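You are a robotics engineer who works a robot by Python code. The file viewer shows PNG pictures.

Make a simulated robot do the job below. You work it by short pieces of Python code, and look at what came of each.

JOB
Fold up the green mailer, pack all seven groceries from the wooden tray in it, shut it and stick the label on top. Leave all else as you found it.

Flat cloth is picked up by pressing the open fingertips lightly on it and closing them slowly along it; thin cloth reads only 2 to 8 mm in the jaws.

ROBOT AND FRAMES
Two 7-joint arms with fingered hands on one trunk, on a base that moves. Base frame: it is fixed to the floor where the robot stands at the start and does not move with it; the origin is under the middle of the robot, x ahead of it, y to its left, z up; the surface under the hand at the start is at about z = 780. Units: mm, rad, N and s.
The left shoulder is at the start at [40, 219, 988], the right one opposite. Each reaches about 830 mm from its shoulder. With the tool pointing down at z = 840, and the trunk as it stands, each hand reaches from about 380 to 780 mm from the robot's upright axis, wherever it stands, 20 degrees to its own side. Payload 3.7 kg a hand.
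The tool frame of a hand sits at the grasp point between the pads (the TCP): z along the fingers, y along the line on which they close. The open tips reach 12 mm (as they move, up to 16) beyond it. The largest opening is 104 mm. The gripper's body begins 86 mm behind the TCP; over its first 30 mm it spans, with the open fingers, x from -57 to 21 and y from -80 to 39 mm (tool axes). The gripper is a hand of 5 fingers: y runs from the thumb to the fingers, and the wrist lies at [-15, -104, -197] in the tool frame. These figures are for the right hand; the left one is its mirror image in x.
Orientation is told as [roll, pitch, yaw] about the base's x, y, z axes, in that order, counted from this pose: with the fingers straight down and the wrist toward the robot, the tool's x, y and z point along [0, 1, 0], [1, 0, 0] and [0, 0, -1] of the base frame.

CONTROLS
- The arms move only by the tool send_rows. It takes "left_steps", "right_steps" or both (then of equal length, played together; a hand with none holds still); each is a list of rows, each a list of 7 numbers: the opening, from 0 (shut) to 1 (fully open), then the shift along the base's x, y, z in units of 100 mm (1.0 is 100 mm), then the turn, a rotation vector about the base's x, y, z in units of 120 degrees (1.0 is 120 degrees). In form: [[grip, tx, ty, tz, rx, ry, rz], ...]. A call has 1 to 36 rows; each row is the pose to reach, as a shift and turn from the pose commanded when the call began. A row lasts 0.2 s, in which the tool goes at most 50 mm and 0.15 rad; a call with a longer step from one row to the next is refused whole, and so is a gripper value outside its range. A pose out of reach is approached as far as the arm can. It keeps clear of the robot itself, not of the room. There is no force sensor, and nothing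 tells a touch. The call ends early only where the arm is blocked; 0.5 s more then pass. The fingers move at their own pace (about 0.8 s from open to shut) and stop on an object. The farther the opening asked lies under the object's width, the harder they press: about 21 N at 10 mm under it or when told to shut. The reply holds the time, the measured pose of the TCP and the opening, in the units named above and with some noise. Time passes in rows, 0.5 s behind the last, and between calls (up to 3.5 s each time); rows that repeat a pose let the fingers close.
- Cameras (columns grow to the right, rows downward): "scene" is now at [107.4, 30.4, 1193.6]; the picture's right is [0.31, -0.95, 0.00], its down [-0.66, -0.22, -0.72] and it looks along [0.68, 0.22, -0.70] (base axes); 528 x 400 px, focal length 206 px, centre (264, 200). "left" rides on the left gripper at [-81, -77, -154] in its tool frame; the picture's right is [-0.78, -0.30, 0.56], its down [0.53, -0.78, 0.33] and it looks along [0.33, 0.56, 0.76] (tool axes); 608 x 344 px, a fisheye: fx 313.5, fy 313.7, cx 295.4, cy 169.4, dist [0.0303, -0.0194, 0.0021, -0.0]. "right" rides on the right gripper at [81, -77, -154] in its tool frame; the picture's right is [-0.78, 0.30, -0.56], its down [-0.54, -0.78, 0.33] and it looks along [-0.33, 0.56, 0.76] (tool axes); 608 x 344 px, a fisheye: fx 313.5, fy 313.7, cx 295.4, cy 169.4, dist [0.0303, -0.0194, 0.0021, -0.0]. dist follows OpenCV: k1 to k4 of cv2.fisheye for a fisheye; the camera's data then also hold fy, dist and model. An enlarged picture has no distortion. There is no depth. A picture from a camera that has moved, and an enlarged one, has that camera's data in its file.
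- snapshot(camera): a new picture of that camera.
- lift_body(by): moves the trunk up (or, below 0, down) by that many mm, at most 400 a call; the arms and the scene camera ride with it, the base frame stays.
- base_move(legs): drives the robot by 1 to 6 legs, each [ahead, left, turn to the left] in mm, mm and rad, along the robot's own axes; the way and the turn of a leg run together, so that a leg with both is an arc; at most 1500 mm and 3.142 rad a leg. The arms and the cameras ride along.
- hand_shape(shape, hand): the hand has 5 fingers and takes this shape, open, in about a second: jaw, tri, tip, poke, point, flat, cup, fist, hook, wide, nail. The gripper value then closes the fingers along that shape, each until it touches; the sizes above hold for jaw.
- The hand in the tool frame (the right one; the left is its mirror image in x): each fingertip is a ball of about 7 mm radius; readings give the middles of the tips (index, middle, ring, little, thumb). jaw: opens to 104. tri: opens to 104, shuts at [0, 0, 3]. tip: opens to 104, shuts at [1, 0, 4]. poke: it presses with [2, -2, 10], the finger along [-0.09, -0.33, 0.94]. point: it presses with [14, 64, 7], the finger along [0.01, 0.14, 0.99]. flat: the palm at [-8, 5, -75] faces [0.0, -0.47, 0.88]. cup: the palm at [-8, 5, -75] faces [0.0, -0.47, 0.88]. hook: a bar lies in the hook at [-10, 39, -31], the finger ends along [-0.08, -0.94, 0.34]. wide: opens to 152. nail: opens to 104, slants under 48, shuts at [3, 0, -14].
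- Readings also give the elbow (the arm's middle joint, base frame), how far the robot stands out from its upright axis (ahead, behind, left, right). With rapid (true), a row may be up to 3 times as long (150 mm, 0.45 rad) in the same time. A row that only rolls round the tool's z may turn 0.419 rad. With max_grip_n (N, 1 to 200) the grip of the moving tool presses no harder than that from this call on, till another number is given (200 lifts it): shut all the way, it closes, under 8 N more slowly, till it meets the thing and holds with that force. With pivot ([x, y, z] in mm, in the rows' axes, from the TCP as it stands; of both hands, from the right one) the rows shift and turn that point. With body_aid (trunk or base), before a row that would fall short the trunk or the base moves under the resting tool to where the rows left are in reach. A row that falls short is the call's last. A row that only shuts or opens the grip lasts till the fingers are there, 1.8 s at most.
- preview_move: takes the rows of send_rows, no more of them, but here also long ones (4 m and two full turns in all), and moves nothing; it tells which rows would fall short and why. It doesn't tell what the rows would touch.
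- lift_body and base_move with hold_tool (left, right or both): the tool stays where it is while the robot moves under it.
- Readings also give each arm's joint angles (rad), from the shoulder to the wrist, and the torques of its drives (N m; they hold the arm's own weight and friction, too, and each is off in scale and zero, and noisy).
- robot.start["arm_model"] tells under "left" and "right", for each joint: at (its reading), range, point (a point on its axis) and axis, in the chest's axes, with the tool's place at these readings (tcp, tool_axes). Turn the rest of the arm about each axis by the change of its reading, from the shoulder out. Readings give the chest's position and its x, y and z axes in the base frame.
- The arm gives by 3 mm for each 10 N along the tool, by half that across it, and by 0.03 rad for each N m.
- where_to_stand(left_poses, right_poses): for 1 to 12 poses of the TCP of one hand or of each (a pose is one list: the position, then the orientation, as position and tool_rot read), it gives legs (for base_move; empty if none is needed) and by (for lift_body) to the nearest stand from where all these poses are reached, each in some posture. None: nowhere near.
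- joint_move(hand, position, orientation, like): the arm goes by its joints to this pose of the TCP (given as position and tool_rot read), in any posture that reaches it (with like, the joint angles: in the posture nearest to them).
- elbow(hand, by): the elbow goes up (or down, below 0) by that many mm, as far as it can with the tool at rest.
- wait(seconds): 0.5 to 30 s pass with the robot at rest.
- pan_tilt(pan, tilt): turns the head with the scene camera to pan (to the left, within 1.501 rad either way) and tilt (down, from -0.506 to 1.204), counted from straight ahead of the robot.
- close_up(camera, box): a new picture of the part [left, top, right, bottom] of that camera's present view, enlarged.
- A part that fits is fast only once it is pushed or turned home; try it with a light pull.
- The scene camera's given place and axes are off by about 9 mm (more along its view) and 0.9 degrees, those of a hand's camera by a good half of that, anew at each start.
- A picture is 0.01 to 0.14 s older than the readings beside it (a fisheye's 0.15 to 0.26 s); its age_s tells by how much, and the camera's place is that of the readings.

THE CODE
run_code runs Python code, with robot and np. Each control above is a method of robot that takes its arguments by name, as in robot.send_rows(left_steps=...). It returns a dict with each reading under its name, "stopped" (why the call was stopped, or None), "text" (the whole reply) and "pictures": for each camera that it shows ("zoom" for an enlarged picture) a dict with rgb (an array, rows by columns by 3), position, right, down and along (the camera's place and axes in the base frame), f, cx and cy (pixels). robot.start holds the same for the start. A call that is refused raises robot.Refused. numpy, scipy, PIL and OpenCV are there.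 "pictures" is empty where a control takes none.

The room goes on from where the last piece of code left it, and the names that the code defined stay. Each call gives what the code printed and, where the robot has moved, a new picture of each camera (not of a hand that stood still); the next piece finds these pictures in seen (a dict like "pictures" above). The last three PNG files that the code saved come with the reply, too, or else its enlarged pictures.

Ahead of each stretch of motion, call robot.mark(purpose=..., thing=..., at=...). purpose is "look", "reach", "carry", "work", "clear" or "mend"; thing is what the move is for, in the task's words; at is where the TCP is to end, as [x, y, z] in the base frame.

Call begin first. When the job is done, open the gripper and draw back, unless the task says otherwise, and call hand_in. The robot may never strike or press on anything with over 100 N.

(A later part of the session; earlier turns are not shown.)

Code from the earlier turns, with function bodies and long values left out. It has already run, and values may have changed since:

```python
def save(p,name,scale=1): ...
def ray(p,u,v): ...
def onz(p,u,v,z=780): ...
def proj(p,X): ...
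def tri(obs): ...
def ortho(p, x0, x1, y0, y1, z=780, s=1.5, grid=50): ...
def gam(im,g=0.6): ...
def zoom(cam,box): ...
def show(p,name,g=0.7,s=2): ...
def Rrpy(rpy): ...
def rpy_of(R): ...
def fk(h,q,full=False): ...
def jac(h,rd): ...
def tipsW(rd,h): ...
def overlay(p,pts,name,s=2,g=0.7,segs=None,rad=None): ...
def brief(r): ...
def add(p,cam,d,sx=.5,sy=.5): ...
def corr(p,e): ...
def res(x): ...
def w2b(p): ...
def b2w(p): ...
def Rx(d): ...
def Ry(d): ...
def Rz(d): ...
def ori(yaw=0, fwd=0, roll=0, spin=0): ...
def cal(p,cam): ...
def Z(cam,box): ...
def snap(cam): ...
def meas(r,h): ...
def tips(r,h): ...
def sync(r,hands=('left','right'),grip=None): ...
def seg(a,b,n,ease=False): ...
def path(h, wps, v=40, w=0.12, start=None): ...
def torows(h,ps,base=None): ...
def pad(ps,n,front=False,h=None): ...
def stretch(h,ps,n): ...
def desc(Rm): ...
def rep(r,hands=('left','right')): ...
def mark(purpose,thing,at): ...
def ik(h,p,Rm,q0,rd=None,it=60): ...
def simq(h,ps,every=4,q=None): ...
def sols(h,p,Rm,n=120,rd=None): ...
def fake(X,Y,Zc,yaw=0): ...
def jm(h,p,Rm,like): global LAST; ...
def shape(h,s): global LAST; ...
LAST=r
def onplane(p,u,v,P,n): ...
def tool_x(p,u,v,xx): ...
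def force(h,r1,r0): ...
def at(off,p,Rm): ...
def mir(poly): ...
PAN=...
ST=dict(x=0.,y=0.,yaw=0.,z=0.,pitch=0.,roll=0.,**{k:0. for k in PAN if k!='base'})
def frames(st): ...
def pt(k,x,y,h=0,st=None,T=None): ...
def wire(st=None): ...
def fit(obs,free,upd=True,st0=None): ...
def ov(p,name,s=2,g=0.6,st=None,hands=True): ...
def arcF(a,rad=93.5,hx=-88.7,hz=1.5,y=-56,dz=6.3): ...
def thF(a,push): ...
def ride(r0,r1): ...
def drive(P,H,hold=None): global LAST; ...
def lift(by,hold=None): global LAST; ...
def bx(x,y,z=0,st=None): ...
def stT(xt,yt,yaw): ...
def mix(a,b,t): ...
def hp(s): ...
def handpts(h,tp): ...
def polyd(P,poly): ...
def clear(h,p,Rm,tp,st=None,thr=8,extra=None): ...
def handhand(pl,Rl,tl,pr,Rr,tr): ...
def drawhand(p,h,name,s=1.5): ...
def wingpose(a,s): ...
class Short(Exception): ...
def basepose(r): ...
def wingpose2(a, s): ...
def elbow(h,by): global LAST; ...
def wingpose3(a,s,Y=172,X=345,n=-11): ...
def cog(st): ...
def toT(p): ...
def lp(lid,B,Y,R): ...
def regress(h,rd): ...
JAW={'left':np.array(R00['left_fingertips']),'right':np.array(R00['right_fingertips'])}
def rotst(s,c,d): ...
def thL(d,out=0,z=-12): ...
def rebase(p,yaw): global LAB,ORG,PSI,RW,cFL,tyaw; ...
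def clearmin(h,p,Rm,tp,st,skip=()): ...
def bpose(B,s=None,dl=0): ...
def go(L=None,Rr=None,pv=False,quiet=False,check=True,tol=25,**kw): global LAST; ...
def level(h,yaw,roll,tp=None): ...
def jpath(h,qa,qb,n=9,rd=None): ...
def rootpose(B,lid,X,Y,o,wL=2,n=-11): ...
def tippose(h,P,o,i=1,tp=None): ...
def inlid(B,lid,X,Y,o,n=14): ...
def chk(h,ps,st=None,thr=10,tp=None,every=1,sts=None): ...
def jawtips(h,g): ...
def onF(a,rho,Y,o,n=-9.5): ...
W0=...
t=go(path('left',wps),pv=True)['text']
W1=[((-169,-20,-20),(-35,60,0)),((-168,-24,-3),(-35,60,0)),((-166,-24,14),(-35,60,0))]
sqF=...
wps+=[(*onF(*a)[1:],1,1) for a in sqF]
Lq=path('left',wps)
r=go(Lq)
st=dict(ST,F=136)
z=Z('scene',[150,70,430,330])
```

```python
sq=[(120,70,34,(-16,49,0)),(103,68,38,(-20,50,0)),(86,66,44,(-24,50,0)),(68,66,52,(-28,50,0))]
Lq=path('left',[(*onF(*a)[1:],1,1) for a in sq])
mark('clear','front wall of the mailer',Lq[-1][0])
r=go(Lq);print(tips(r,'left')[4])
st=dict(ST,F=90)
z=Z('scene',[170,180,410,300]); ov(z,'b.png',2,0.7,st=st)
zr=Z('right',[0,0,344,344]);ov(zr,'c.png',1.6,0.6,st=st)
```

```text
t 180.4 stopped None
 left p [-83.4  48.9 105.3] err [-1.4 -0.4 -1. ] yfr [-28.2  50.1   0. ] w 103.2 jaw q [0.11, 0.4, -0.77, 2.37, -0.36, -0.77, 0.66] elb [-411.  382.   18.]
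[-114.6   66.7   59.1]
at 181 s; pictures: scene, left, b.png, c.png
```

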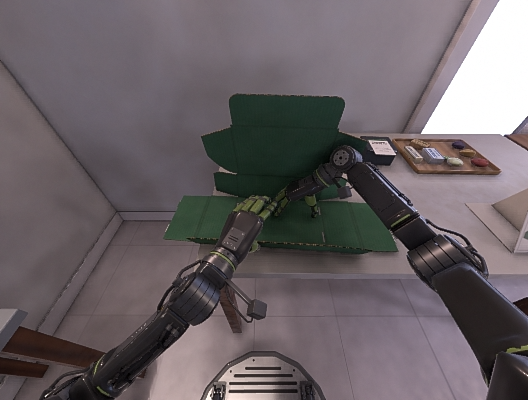

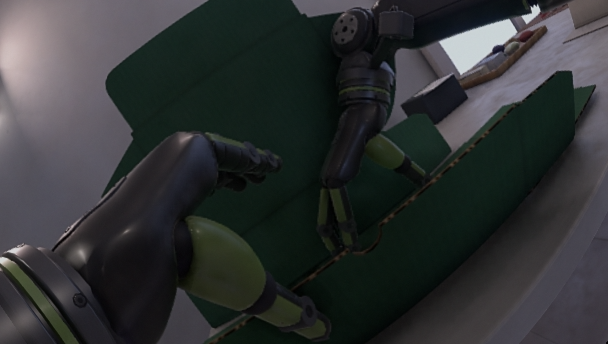

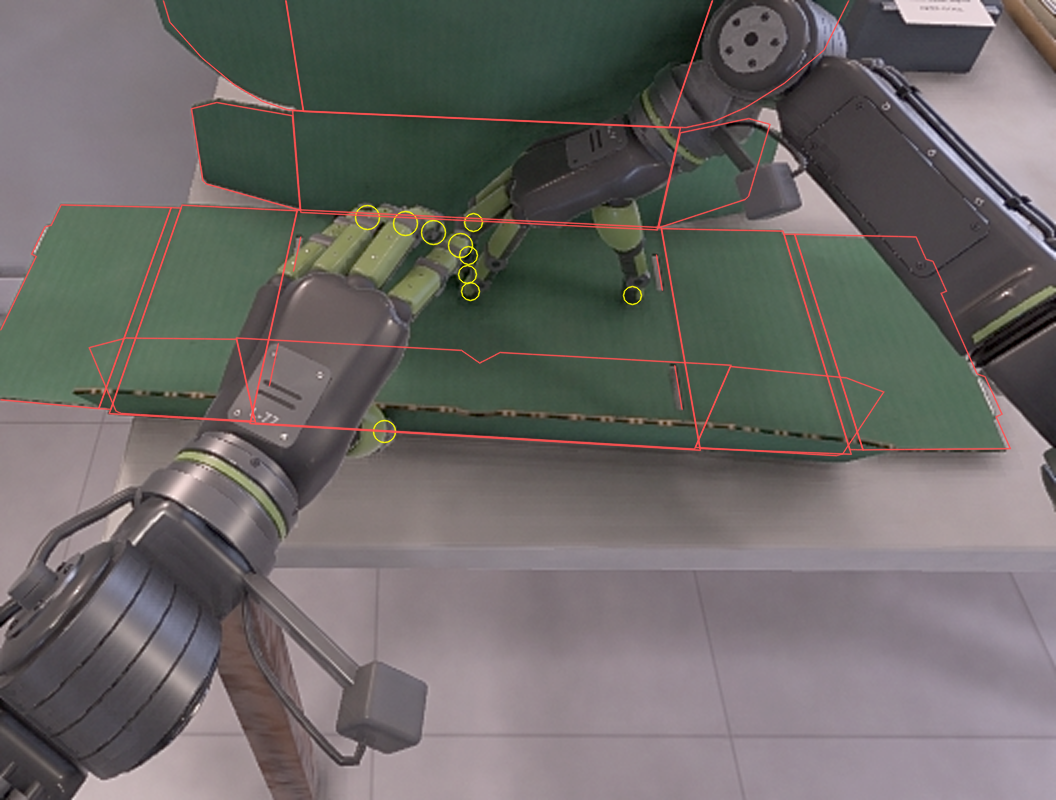

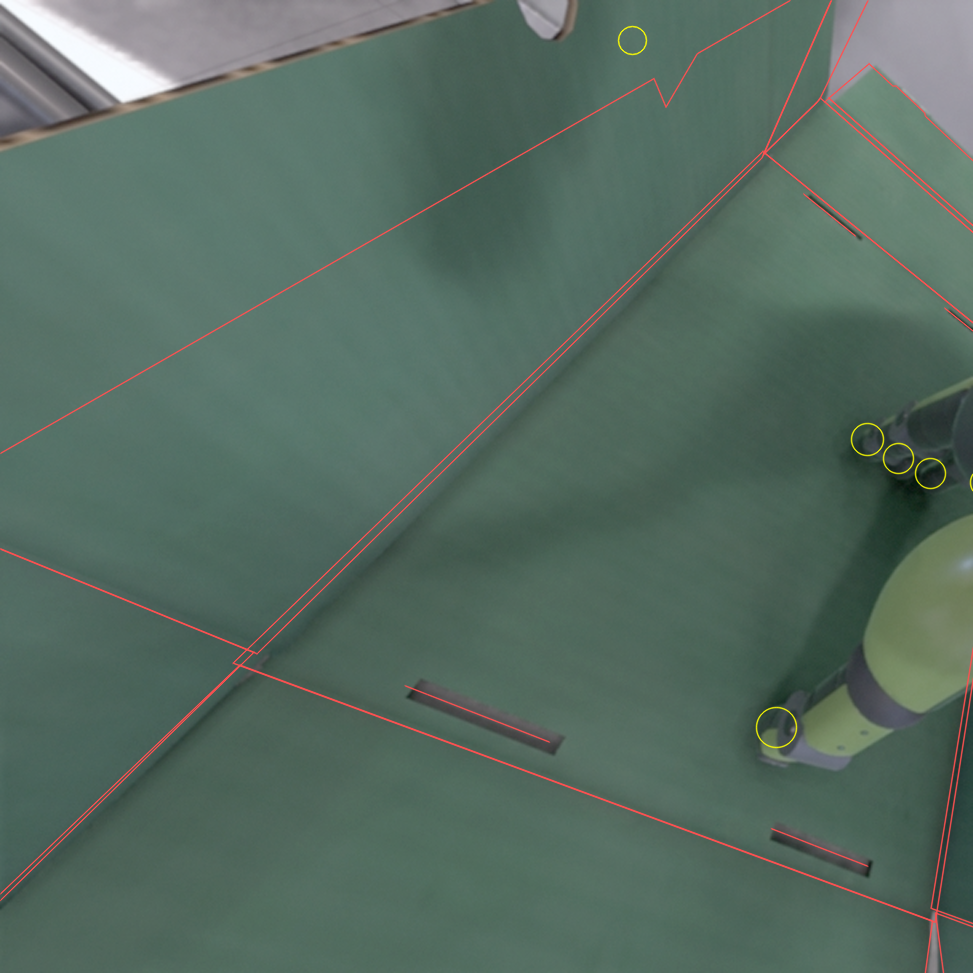

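```python
sqF=[(86,66,54,(-26,48,0)),(104,68,58,(-23,45,0)),(122,70,62,(-20,41,0)),(138,72,66,(-17,36,0)),(150,73,68,(-15,32,0)),(159,74,70,(-14,29,0)),(166,74,70,(-14,28,0))]
for a in sqF:
    st,p_,R_=onF(*a);print(a[0],p_,clear('left',p_,R_,JAW['left'],st=st,thr=8),handhand(p_,R_,JAW['left'],*meas(LAST,'right'),JAW['right']),clear('right',*meas(LAST,'right'),JAW['right'],st=st,thr=20)[-3:])
Lq=path('left',[(*onF(*a)[1:],1,1) for a in sqF])
mark('work','front wall of the mailer',Lq[-1][0])
r=go(Lq);print(tips(r,'left')[4])
st=dict(ST,F=155)
z=Z('scene',[170,180,410,300]); ov(z,'b.png',2,0.7,st=st)
zr=Z('right',[0,0,344,344]);ov(zr,'c.png',1.6,0.6,st=st)
```

```text
86 [-60.4  50.4 112.6] ['F:th10=0'] (68, 'f0_8', 'palm') ['lid:wrist=8', 'wR:wrist=-1', 'table:th10=-0']
104 [-35.9  53.9 113.6] ['F:th10=0'] (56, 'f0_8', 'palm') ['lid:wrist=8', 'wR:wrist=-1', 'table:th10=-0']
122 [-10.3  57.4 106.8] ['F:th10=0'] (47, 'f0_8', 'palm') ['lid:wrist=8', 'wR:wrist=-1', 'table:th10=-0']
138 [12.  61.3 93.7] ['F:th10=0'] (40, 'f0_8', 'f1_1') ['lid:wrist=8', 'wR:wrist=-1', 'table:th10=-0']
150 [26.3 63.5 79.9] ['F:th10=0'] (38, 'f0_8', 'f1_1') ['lid:wrist=8', 'wR:wrist=-1', 'table:th10=-0']
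159 [35.4 65.4 67.9] ['F:th10=0'] (40, 'f0_8', 'f1_2') ['lid:wrist=8', 'wR:wrist=-1', 'table:th10=-0']
166 [39.8 65.  58.8] ['F:th10=0'] (39, 'f0_8', 'f3_4') ['lid:wrist=8', 'wR:wrist=-1', 'table:th10=-0']
t 183.1 stopped None
 left p [33.2 63.2 73.9] err [-6.5 -1.9 15.1] yfr [-14.   26.   -0.8] w 103.2 jaw q [0.55, 0.21, -0.73, 1.96, -0.04, -1.28, 0.62] elb [-279.  324.   52.]
[-25.1  74.7  45.9]
at 184 s; pictures: scene, left, b.png, c.png
```

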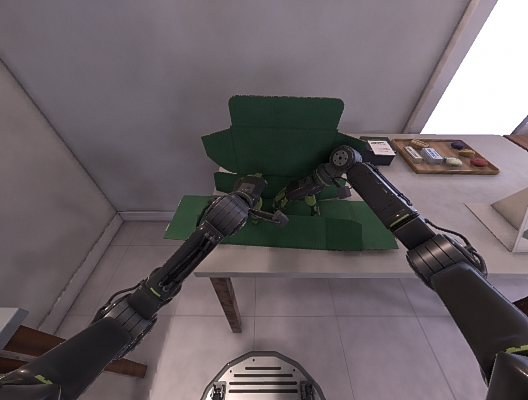

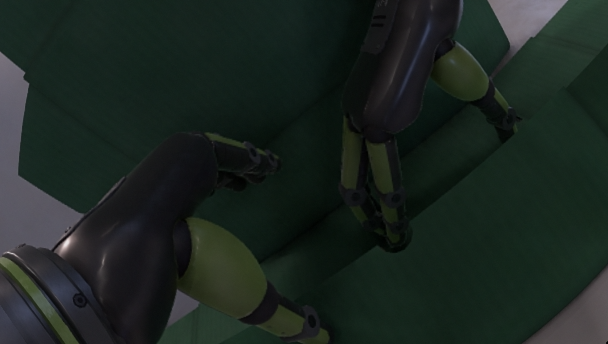

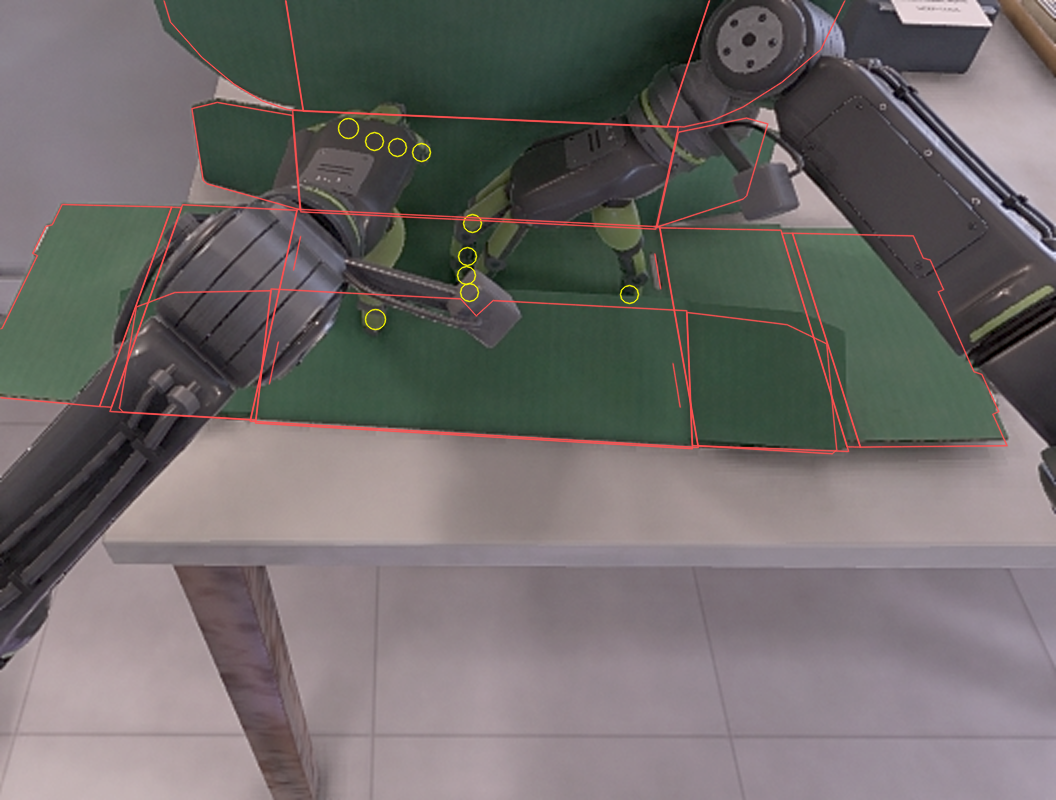

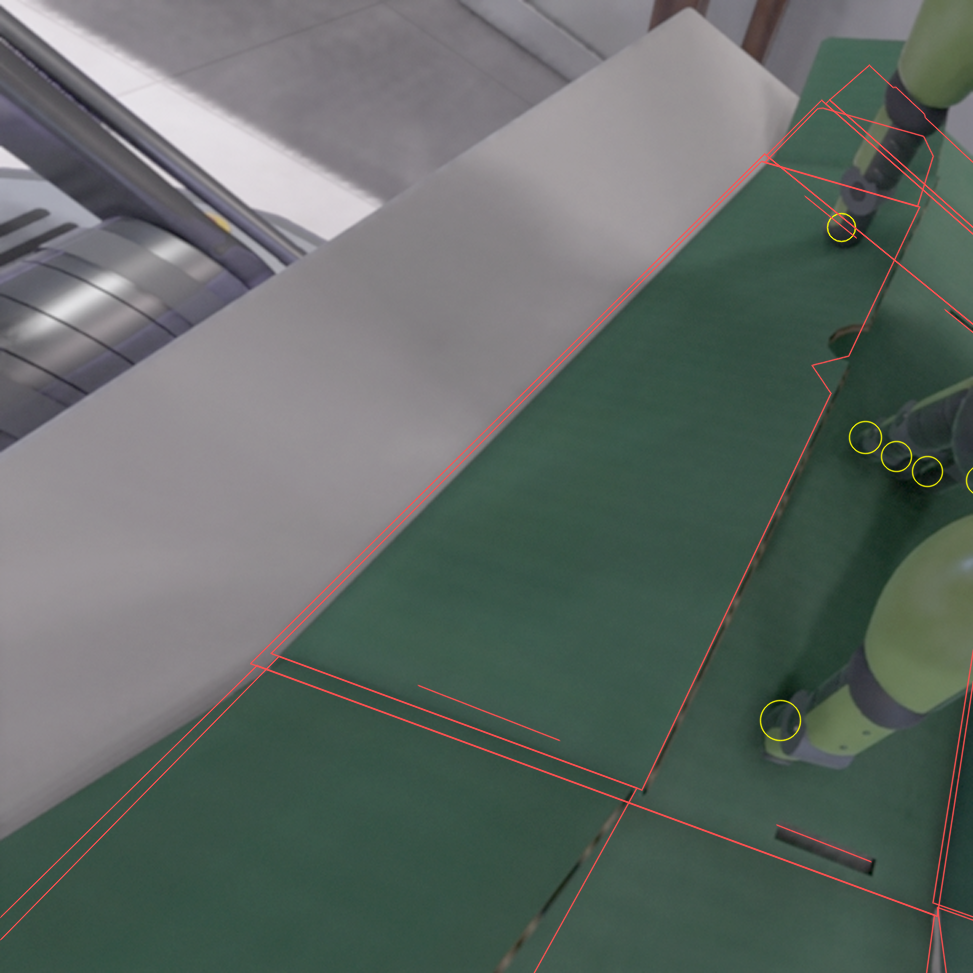

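```python
r=robot.wait(seconds=6);LAST=r;print(tips(r,'left')[4])
sq=[(150,73,68,(-15,32,0)),(135,72,68,(-17,36,0)),(118,70,68,(-20,41,0)),(100,68,70,(-23,45,0)),(82,66,72,(-26,47,0)),(64,66,76,(-28,48,0))]
Lq=path('left',[(*onF(*a)[1:],1,1) for a in sq])
mark('clear','front wall of the mailer',Lq[-1][0])
r=go(Lq);print(tips(r,'left')[4])
st=dict(ST,F=90)
z=Z('scene',[170,180,410,300]); ov(z,'b.png',2,0.7,st=st)
zr=Z('right',[0,0,344,344]);ov(zr,'c.png',1.6,0.6,st=st)
```

```text
[-20.   75.5  44.6]
t 193.6 stopped None
 left p [-80.9  74.9 101.6] err [ 2.1  2.2 -0.9] yfr [-28.1  48.2  -0.2] w 97.1 jaw q [0.14, 0.52, -0.76, 2.4, -0.31, -0.8, 0.74] elb [-404.  416.   32.]
[-114.8   92.9   57.5]
at 194 s; pictures: scene, left, b.png, c.png
```

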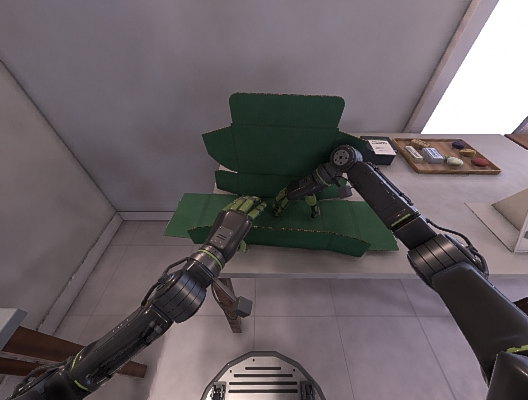

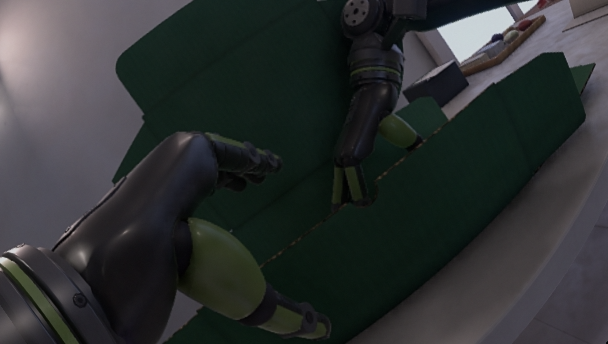

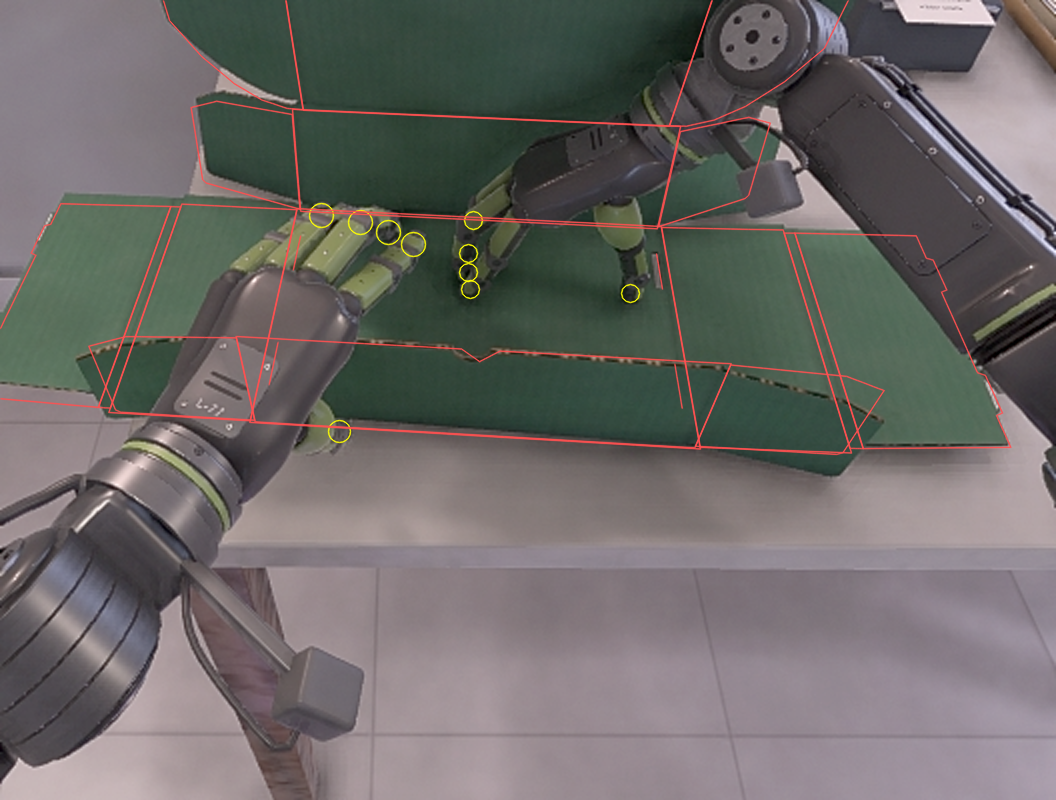

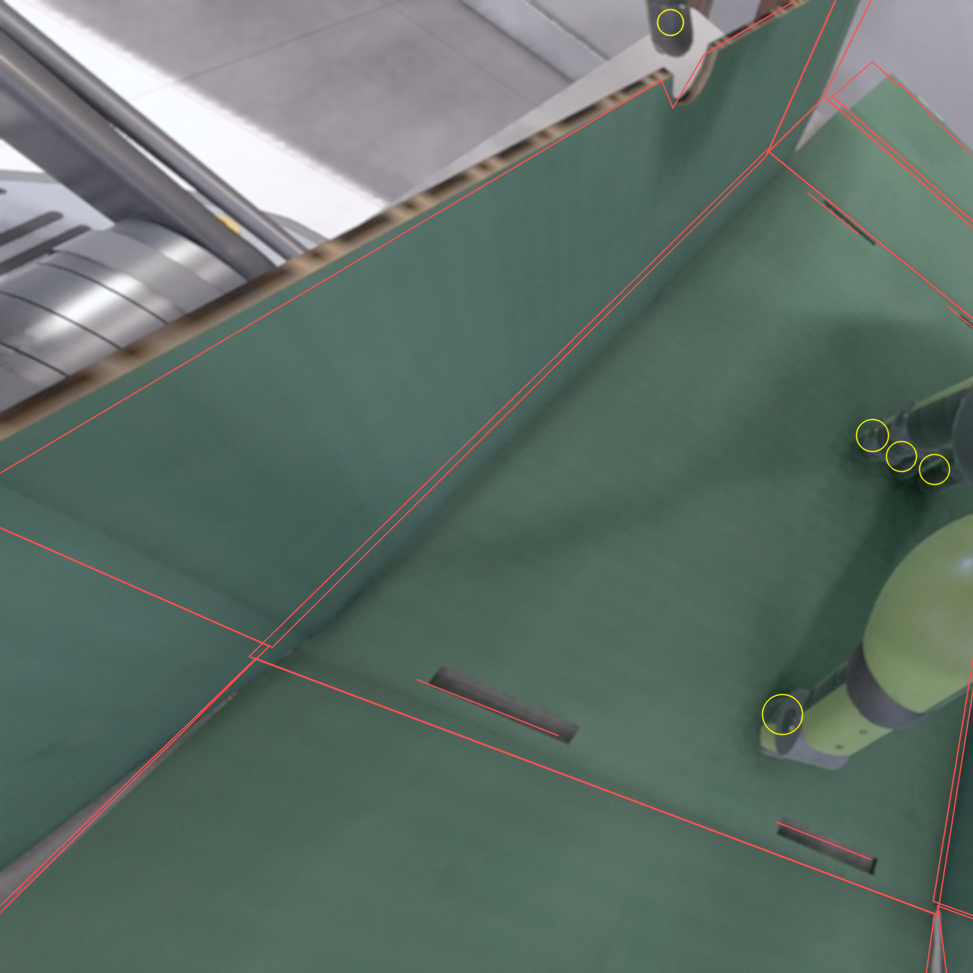

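```python
ST.update(F=88,eFL=-14,eFR=-14)
fit([(z,2,{'sRBf':(656,254),'sRBn':(661,292),'eFL1':(77,358),'eFR1':(882,420),'eFR0':(838,476),'eFL0':(105,412),'FWr':(729,365),'RIf':(1007,446),'ROb':(784,229),'LIb':(65,194),'LOb':(186,197),'notchL':(455,348),'notchR':(495,350),'lidLc':(300,104),'eBL0':(206,173),'eBL1':(196,103)}),(zr,1.6,{'sRFn':(437,675),'sRFf':(574,735),'sRBn':(782,826),'sRBf':(874,866),'notchR':(664,70),'notchL':(712,44),'LIf':(889,74)})],['x','y','yaw','F','eFL','eFR','B','eBL'])
def pdist(h,k,p_,R_,tp,st,only=('f',)):
    X,rad,nm=handpts(h,tp);X=X@R_.T+p_;Ti=np.linalg.inv(frames(st)[k]);m=np.array([n.startswith(only) for n in nm])
    d=np.where(m,polyd(X@Ti[:3,:3].T+Ti[:3,3],PAN[k][3])-rad,1e9);i=d.argmin();return d[i],nm[i]
def touch(h,k,x,y,st,o,i=0,g=1,side=-1,only=('f',),gap=0):
    R_=ori(*o);tp=jawtips(h,g);n=frames(st)[k][:3,2]*side
    p_=at(tp[i],pt(k,x,y,-1.5,st=st)+n*60,R_)
    for _ in range(40):
        d,nm=pdist(h,k,p_,R_,tp,st,only)
        if abs(d-gap)<0.1: break
        p_=p_-n*(d-gap)*0.8
    return p_,R_,nm
# alpha, B, radius, height, orientation, grip
sqB=[(-20,82,68,50,(-55,14,0)),(5,83,68,50,(-55,14,0)),(30,85,68,50,(-55,14,0)),(55,86,68,50,(-55,14,0)),(80,85,68,50,(-54,14,0)),(105,82,70,50,(-50,14,0)),(125,78,72,52,(-42,14,0)),(145,74,73,54,(-32,15,0)),(160,71,73,55,(-24,16,0)),(170,69,73,56,(-20,16,0))]
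EB=[]
for a,B,rr,hh,o in sqB:
    st=dict(ST,eBL=a,B=B);p_,R_,nm=touch('left','eBL',98.5+hh,141+rr,st,o);EB.append((p_,R_,1,2))
    print(a,p_,nm,(p_+R_@JAW['left'][0]).round(),clear('left',p_,R_,JAW['left'],st=st,thr=10),handhand(p_,R_,JAW['left'],*meas(LAST,'right'),JAW['right']))
```

```text
{'x': 20.3, 'y': 6.5, 'yaw': -5.0, 'F': 86.0, 'eFL': -8.5, 'eFR': -10.1, 'B': 84.0, 'eBL': -17.9} res {'sRBf': 1.9, 'sRBn': 1.3, 'eFL1': 2.2, 'eFR1': 1.9, 'eFR0': 0.7, 'eFL0': 5.5, 'FWr': 2.6, 'RIf': 1.8, 'ROb': 0.3, 'LIb': 2.2, 'LOb': 2.2, 'notchL': 2.9, 'notchR': 1.5, 'lidLc': 4.3, 'eBL0': 0.5, 'eBL1': 2.7, 'sRFn': 1.0, 'sRFf': 1.3, 'LIf': 2.7}
-20 [159.6 238.9  33.6] f0_4 [188. 189.  45.] ['eBL:f0_4=0', 'LI:th10=6'] (198, 'f0_8', 'f3_8')
5 [128.1 255.6  38.4] f0_5 [156. 206.  49.] ['eBL:f0_5=0'] (200, 'f0_8', 'f3_8')
30 [ 91.9 255.8  42.1] f0_5 [120. 206.  53.] ['eBL:f0_5=0'] (187, 'f0_8', 'f1_5')
55 [ 60.6 239.5  43.8] f0_5 [ 89. 190.  55.] ['eBL:f0_5=0'] (162, 'f0_8', 'f1_5')
80 [ 42.7 213.4  46. ] f0_8 [ 72. 164.  57.] ['eBL:f0_8=0', 'eBL:f1_6=10'] (134, 'f0_8', 'f1_5')
105 [ 35.3 181.4  49.7] f0_8 [ 68. 134.  61.] ['eBL:f0_8=0', 'eBL:f1_7=6'] (105, 'f0_8', 'f1_5')
125 [ 37.3 151.1  54.7] f0_8 [ 76. 109.  66.] ['eBL:f0_8=0', 'eBL:f1_8=4'] (82, 'f0_8', 'f1_4')
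145 [ 48.4 121.3  54.9] f0_8 [94. 87. 67.] ['eBL:f0_8=0', 'eBL:f1_8=1', 'eBL:f2_8=6'] (69, 'f0_8', 'f1_4')
160 [ 61.  102.6  51.7] f1_8 [111.  75.  65.] ['eBL:f0_8=1', 'eBL:f1_8=0', 'eBL:f2_8=4'] (65, 'f0_8', 'f3_6')
170 [70.8 93.3 49.4] f1_8 [122.  69.  62.] ['B:f1_8=10', 'B:f2_8=9', 'eBL:f0_8=3', 'eBL:f1_8=0', 'eBL:f2_8=2'] (65, 'f0_8', 'f3_6')
at 194 s; pictures: none, as the robot has not moved
```

```python
sqB=[(-22,84,58,56,(-50,14,0)),(5,84,58,54,(-52,14,0)),(30,85,58,52,(-54,14,0)),(55,86,60,50,(-55,14,0)),(80,85,65,50,(-54,14,0)),(105,82,70,50,(-50,14,0)),(125,78,72,51,(-42,14,0)),(145,74,73,52,(-32,15,0)),(160,71,73,53,(-24,16,0)),(170,69,73,54,(-20,16,0))]
EB=[];SB=[]
for a,B,rr,hh,o in sqB:
    st=dict(ST,eBL=a,B=B);p_,R_,nm=touch('left','eBL',98.5+hh,141+rr,st,o);EB.append((p_,R_,1,2));SB.append(st)
    print(a,p_,nm,(p_+R_@JAW['left'][0]).round(),clear('left',p_,R_,JAW['left'],st=st,thr=10))
tr=[((-30,150,165),(-34,40,0)),((10,245,140),(-42,28,0)),((110,275,95),(-48,16,0)),((190,255,62),(-50,14,0)),((200,205,55),(-50,14,0))]
Lq=path('left',[(*tippose('left',P,o,i=0),1) for P,o in tr]+[(*EB[0][:3],1)])
chk('left',Lq,thr=15)
go(Lq+path('left',EB[1:],start=Lq[-1]),pv=True);
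```

```text
-22 [148.7 227.2  41.9] f0_5 [181. 180.  53.] ['eBL:f0_5=0', 'wL:f0_0=8', 'wL:palm=7']
5 [124.9 244.1  42.7] f0_5 [156. 196.  54.] ['eBL:f0_5=0']
30 [ 95.7 246.3  43.6] f0_5 [125. 197.  55.] ['eBL:f0_5=0']
55 [ 66.9 234.6  43.4] f0_5 [ 95. 185.  54.] ['eBL:f0_5=0']
80 [ 45.6 212.6  45.7] f0_8 [ 75. 163.  57.] ['eBL:f0_8=0', 'eBL:f1_6=10']
105 [ 35.3 181.4  49.7] f0_8 [ 68. 134.  61.] ['eBL:f0_8=0', 'eBL:f1_7=6']
125 [ 37.1 151.1  53.7] f0_8 [ 76. 109.  65.] ['eBL:f0_8=0', 'eBL:f1_8=4']
145 [ 47.8 121.4  53. ] f0_8 [93. 87. 65.] ['eBL:f0_8=0', 'eBL:f1_8=1', 'eBL:f2_8=6']
160 [ 60.3 102.6  49.8] f1_8 [110.  75.  63.] ['eBL:f0_8=1', 'eBL:f1_8=0', 'eBL:f2_8=4']
170 [70.1 93.4 47.6] f1_8 [121.  69.  61.] ['B:f1_8=10', 'B:f2_8=9', 'eBL:f0_8=3', 'eBL:f1_8=0', 'eBL:f2_8=2']
0 [-77. 109. 112.]  [0.2, 0.7, -0.7, 2.4, -0.1, -0.8, 0.8] [-394.  463.   69.] []
1 [-71. 144. 121.]  [0.3, 0.9, -0.6, 2.4, 0.1, -0.7, 0.8] [-392.  507.  113.] []
2 [-66. 180. 130.]  [0.3, 1.1, -0.6, 2.4, 0.3, -0.6, 0.8] [-397.  544.  166.] []
3 [-52. 215. 125.]  [0.4, 1.3, -0.7, 2.3, 0.6, -0.4, 0.7] [-399.  566.  217.] ['eFL:th10=9']
4 [-39. 250. 120.]  [0.7, 1.4, -0.9, 2.2, 1.0, -0.3, 0.3] [-399.  575.  257.] []
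5 [-26. 284. 116.]  [0.9, 1.4, -1.0, 2.1, 1.6, -0.4, -0.3] [-398.  577.  271.] []
6 [  8. 296. 104.]  [0.9, 1.3, -1.0, 1.9, 1.8, -0.5, -0.4] [-367.  566.  253.] []
7 [ 42. 308.  93.]  [1.0, 1.1, -1.0, 1.7, 1.8, -0.7, -0.6] [-333.  550.  239.] []
8 [ 76. 321.  82.]  [1.0, 1.0, -1.0, 1.5, 1.8, -0.8, -0.7] [-297.  529.  230.] []
9 [103. 314.  72.]  [1.1, 0.9, -1.0, 1.3, 1.8, -0.9, -0.7] [-271.  508.  223.] []
10 [130. 308.  61.]  [1.1, 0.8, -1.0, 1.1, 1.8, -0.9, -0.8] [-246.  484.  219.] []
11 [157. 302.  51.]  [1.2, 0.7, -1.0, 0.9, 1.8, -1.0, -0.9] [-219.  454.  219.] []
12 [162. 277.  47.]  [1.2, 0.6, -1.1, 0.9, 1.8, -0.9, -0.9] [-212.  443.  217.] ['eBL:f0_7=13']
13 [167. 252.  44.]  [1.2, 0.6, -1.1, 0.9, 1.8, -0.9, -0.8] [-205.  432.  215.] []
14 [149. 227.  42.]  [1.1, 0.6, -1.1, 1.1, 1.7, -0.8, -0.7] [-214.  443.  211.] ['eBL:f0_5=4', 'wL:f0_0=8', 'wL:palm=7', 'LI:th10=14']
33 rows every row is in reach
at 196 s; pictures: scene
```

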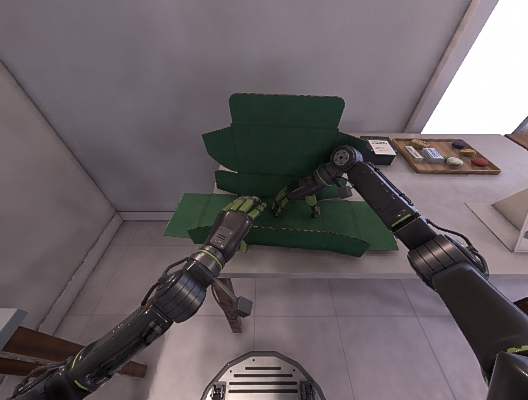

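```python
sqB[0]=(-22,84,63,57,(-50,16,0));sqB[1]=(5,84,61,55,(-52,15,0))
EB=[];SB=[]
for a,B,rr,hh,o in sqB:
    st=dict(ST,eBL=a,B=B);p_,R_,nm=touch('left','eBL',98.5+hh,141+rr,st,o);EB.append((p_,R_,1,1));SB.append(st)
tr=[((-32,150,168),(-34,40,0)),((5,248,146),(-42,28,0)),((110,280,95),(-48,17,0)),((192,260,64),(-50,16,0)),((200,210,57),(-50,16,0))]
Lq=path('left',[(*tippose('left',P,o,i=0),1) for P,o in tr]+[EB[0]])
mark('reach','back-left ear of the mailer',Lq[-1][0])
Lq2=path('left',EB[1:8],start=Lq[-1])
r=go(Lq,quiet=True)
mark('work','back-left ear of the mailer',Lq2[-1][0])
r=go(Lq2)
z=Z('scene',[170,130,410,300]); ov(z,'b.png',2,0.7,st=SB[7])
zr=Z('right',[250,0,500,250]);ov(zr,'c.png',1.6,0.6,st=SB[7])
```

```text
t 203.2 stopped None
 left p [ 45.8 122.2  54.1] err [-2.   0.8  1.1] yfr [-31.7  15.    0.2] w 95.7 jaw q [0.98, 0.68, -1.12, 1.85, 0.68, -0.95, 0.6] elb [-236.  455.  177.]
at 204 s; pictures: scene, left, b.png, c.png
```

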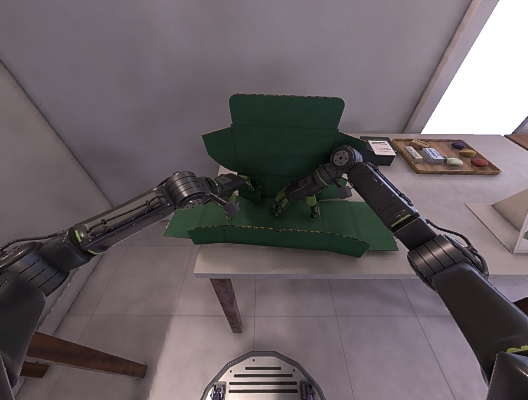

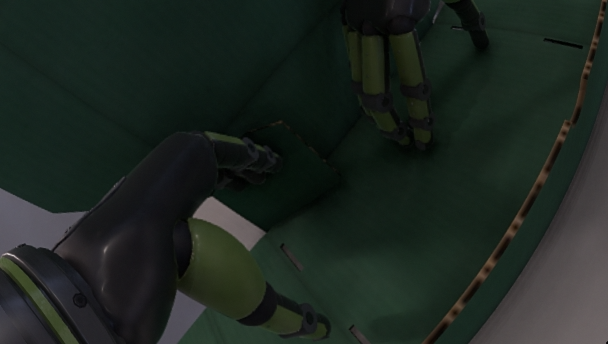

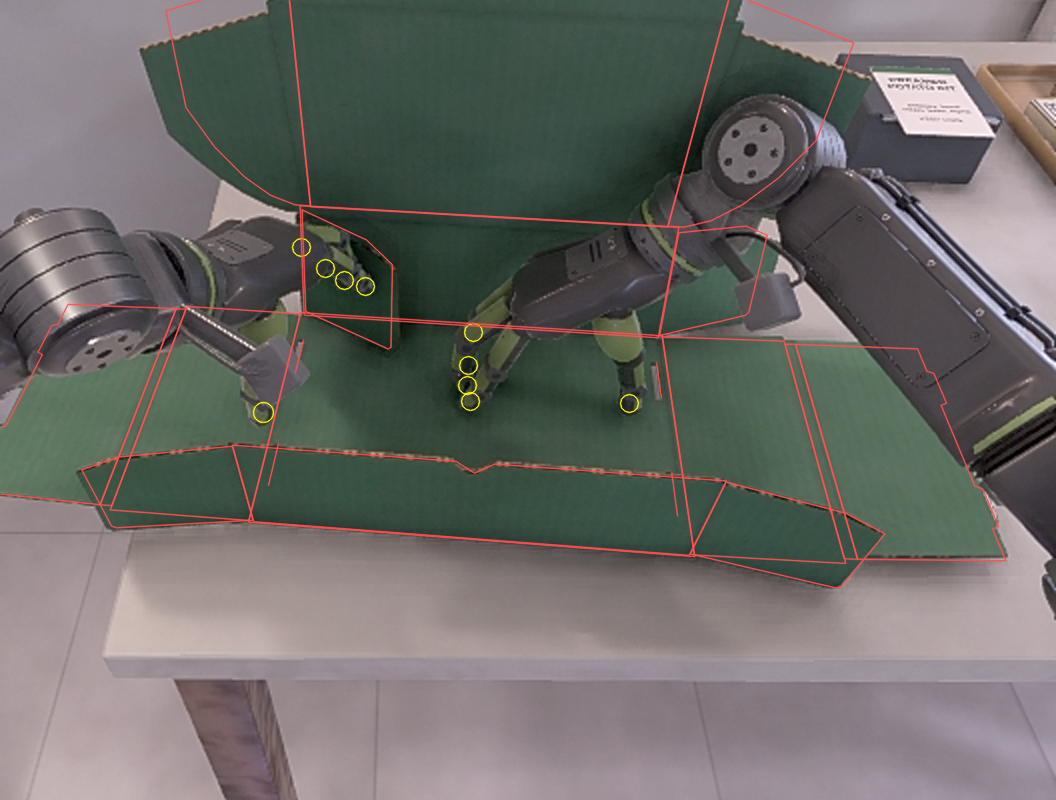

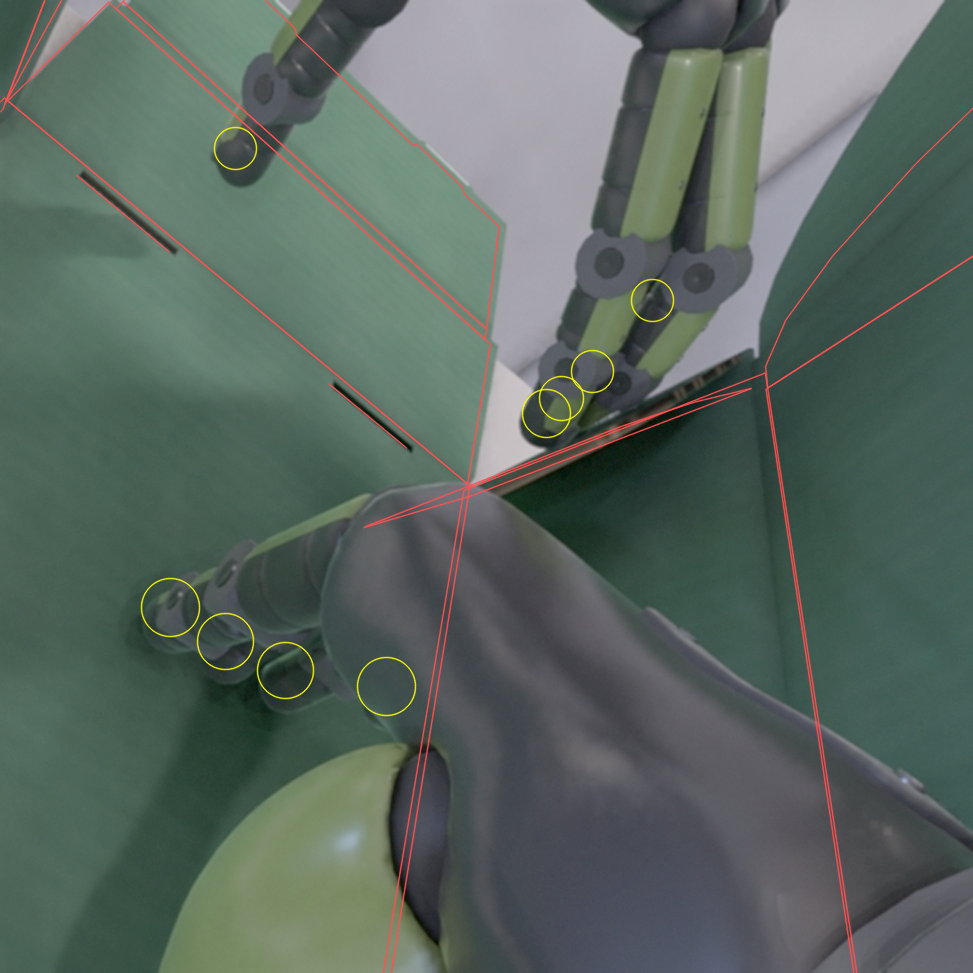

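```python
Lq=path('left',EB[8:10])
mark('work','back-left ear of the mailer',Lq[-1][0])
r=go(Lq)
zr=Z('right',[250,0,500,250]);ov(zr,'a.png',1.6,0.6,st=SB[9])
LAST=robot.wait(seconds=2)
back=[EB[7],EB[6],EB[5],EB[4]]
st=dict(ST,eBL=60,B=84);p_,R_,nm=touch('left','eBL',98.5+54,141+72,st,(-52,14,0));back.append((p_,R_,1,1))
Lq=path('left',back)
mark('clear','back-left ear of the mailer',Lq[-1][0])
r=go(Lq)
st=dict(ST,eBL=90)
z=Z('scene',[170,130,410,300]); ov(z,'b.png',2,0.7,st=st)
zr=Z('right',[250,0,500,250]);ov(zr,'c.png',1.6,0.6,st=st)
```

```text
t 204.8 stopped None
 left p [69.1 97.7 47.2] err [-1.   4.3 -0.4] yfr [-19.4  16.6  -0.1] w 94.2 jaw q [0.95, 0.51, -1.1, 1.79, 0.4, -1.12, 0.84] elb [-221.  410.  154.]
t 210.2 stopped None
 left p [ 51.8 237.3  50.3] err [-1.   1.5  0.1] yfr [-51.9  14.2   0.1] w 95.5 jaw q [1.04, 0.94, -1.12, 1.63, 1.6, -0.76, -0.43] elb [-277.  517.  215.]
at 211 s; pictures: scene, left, a.png, b.png, c.png
```

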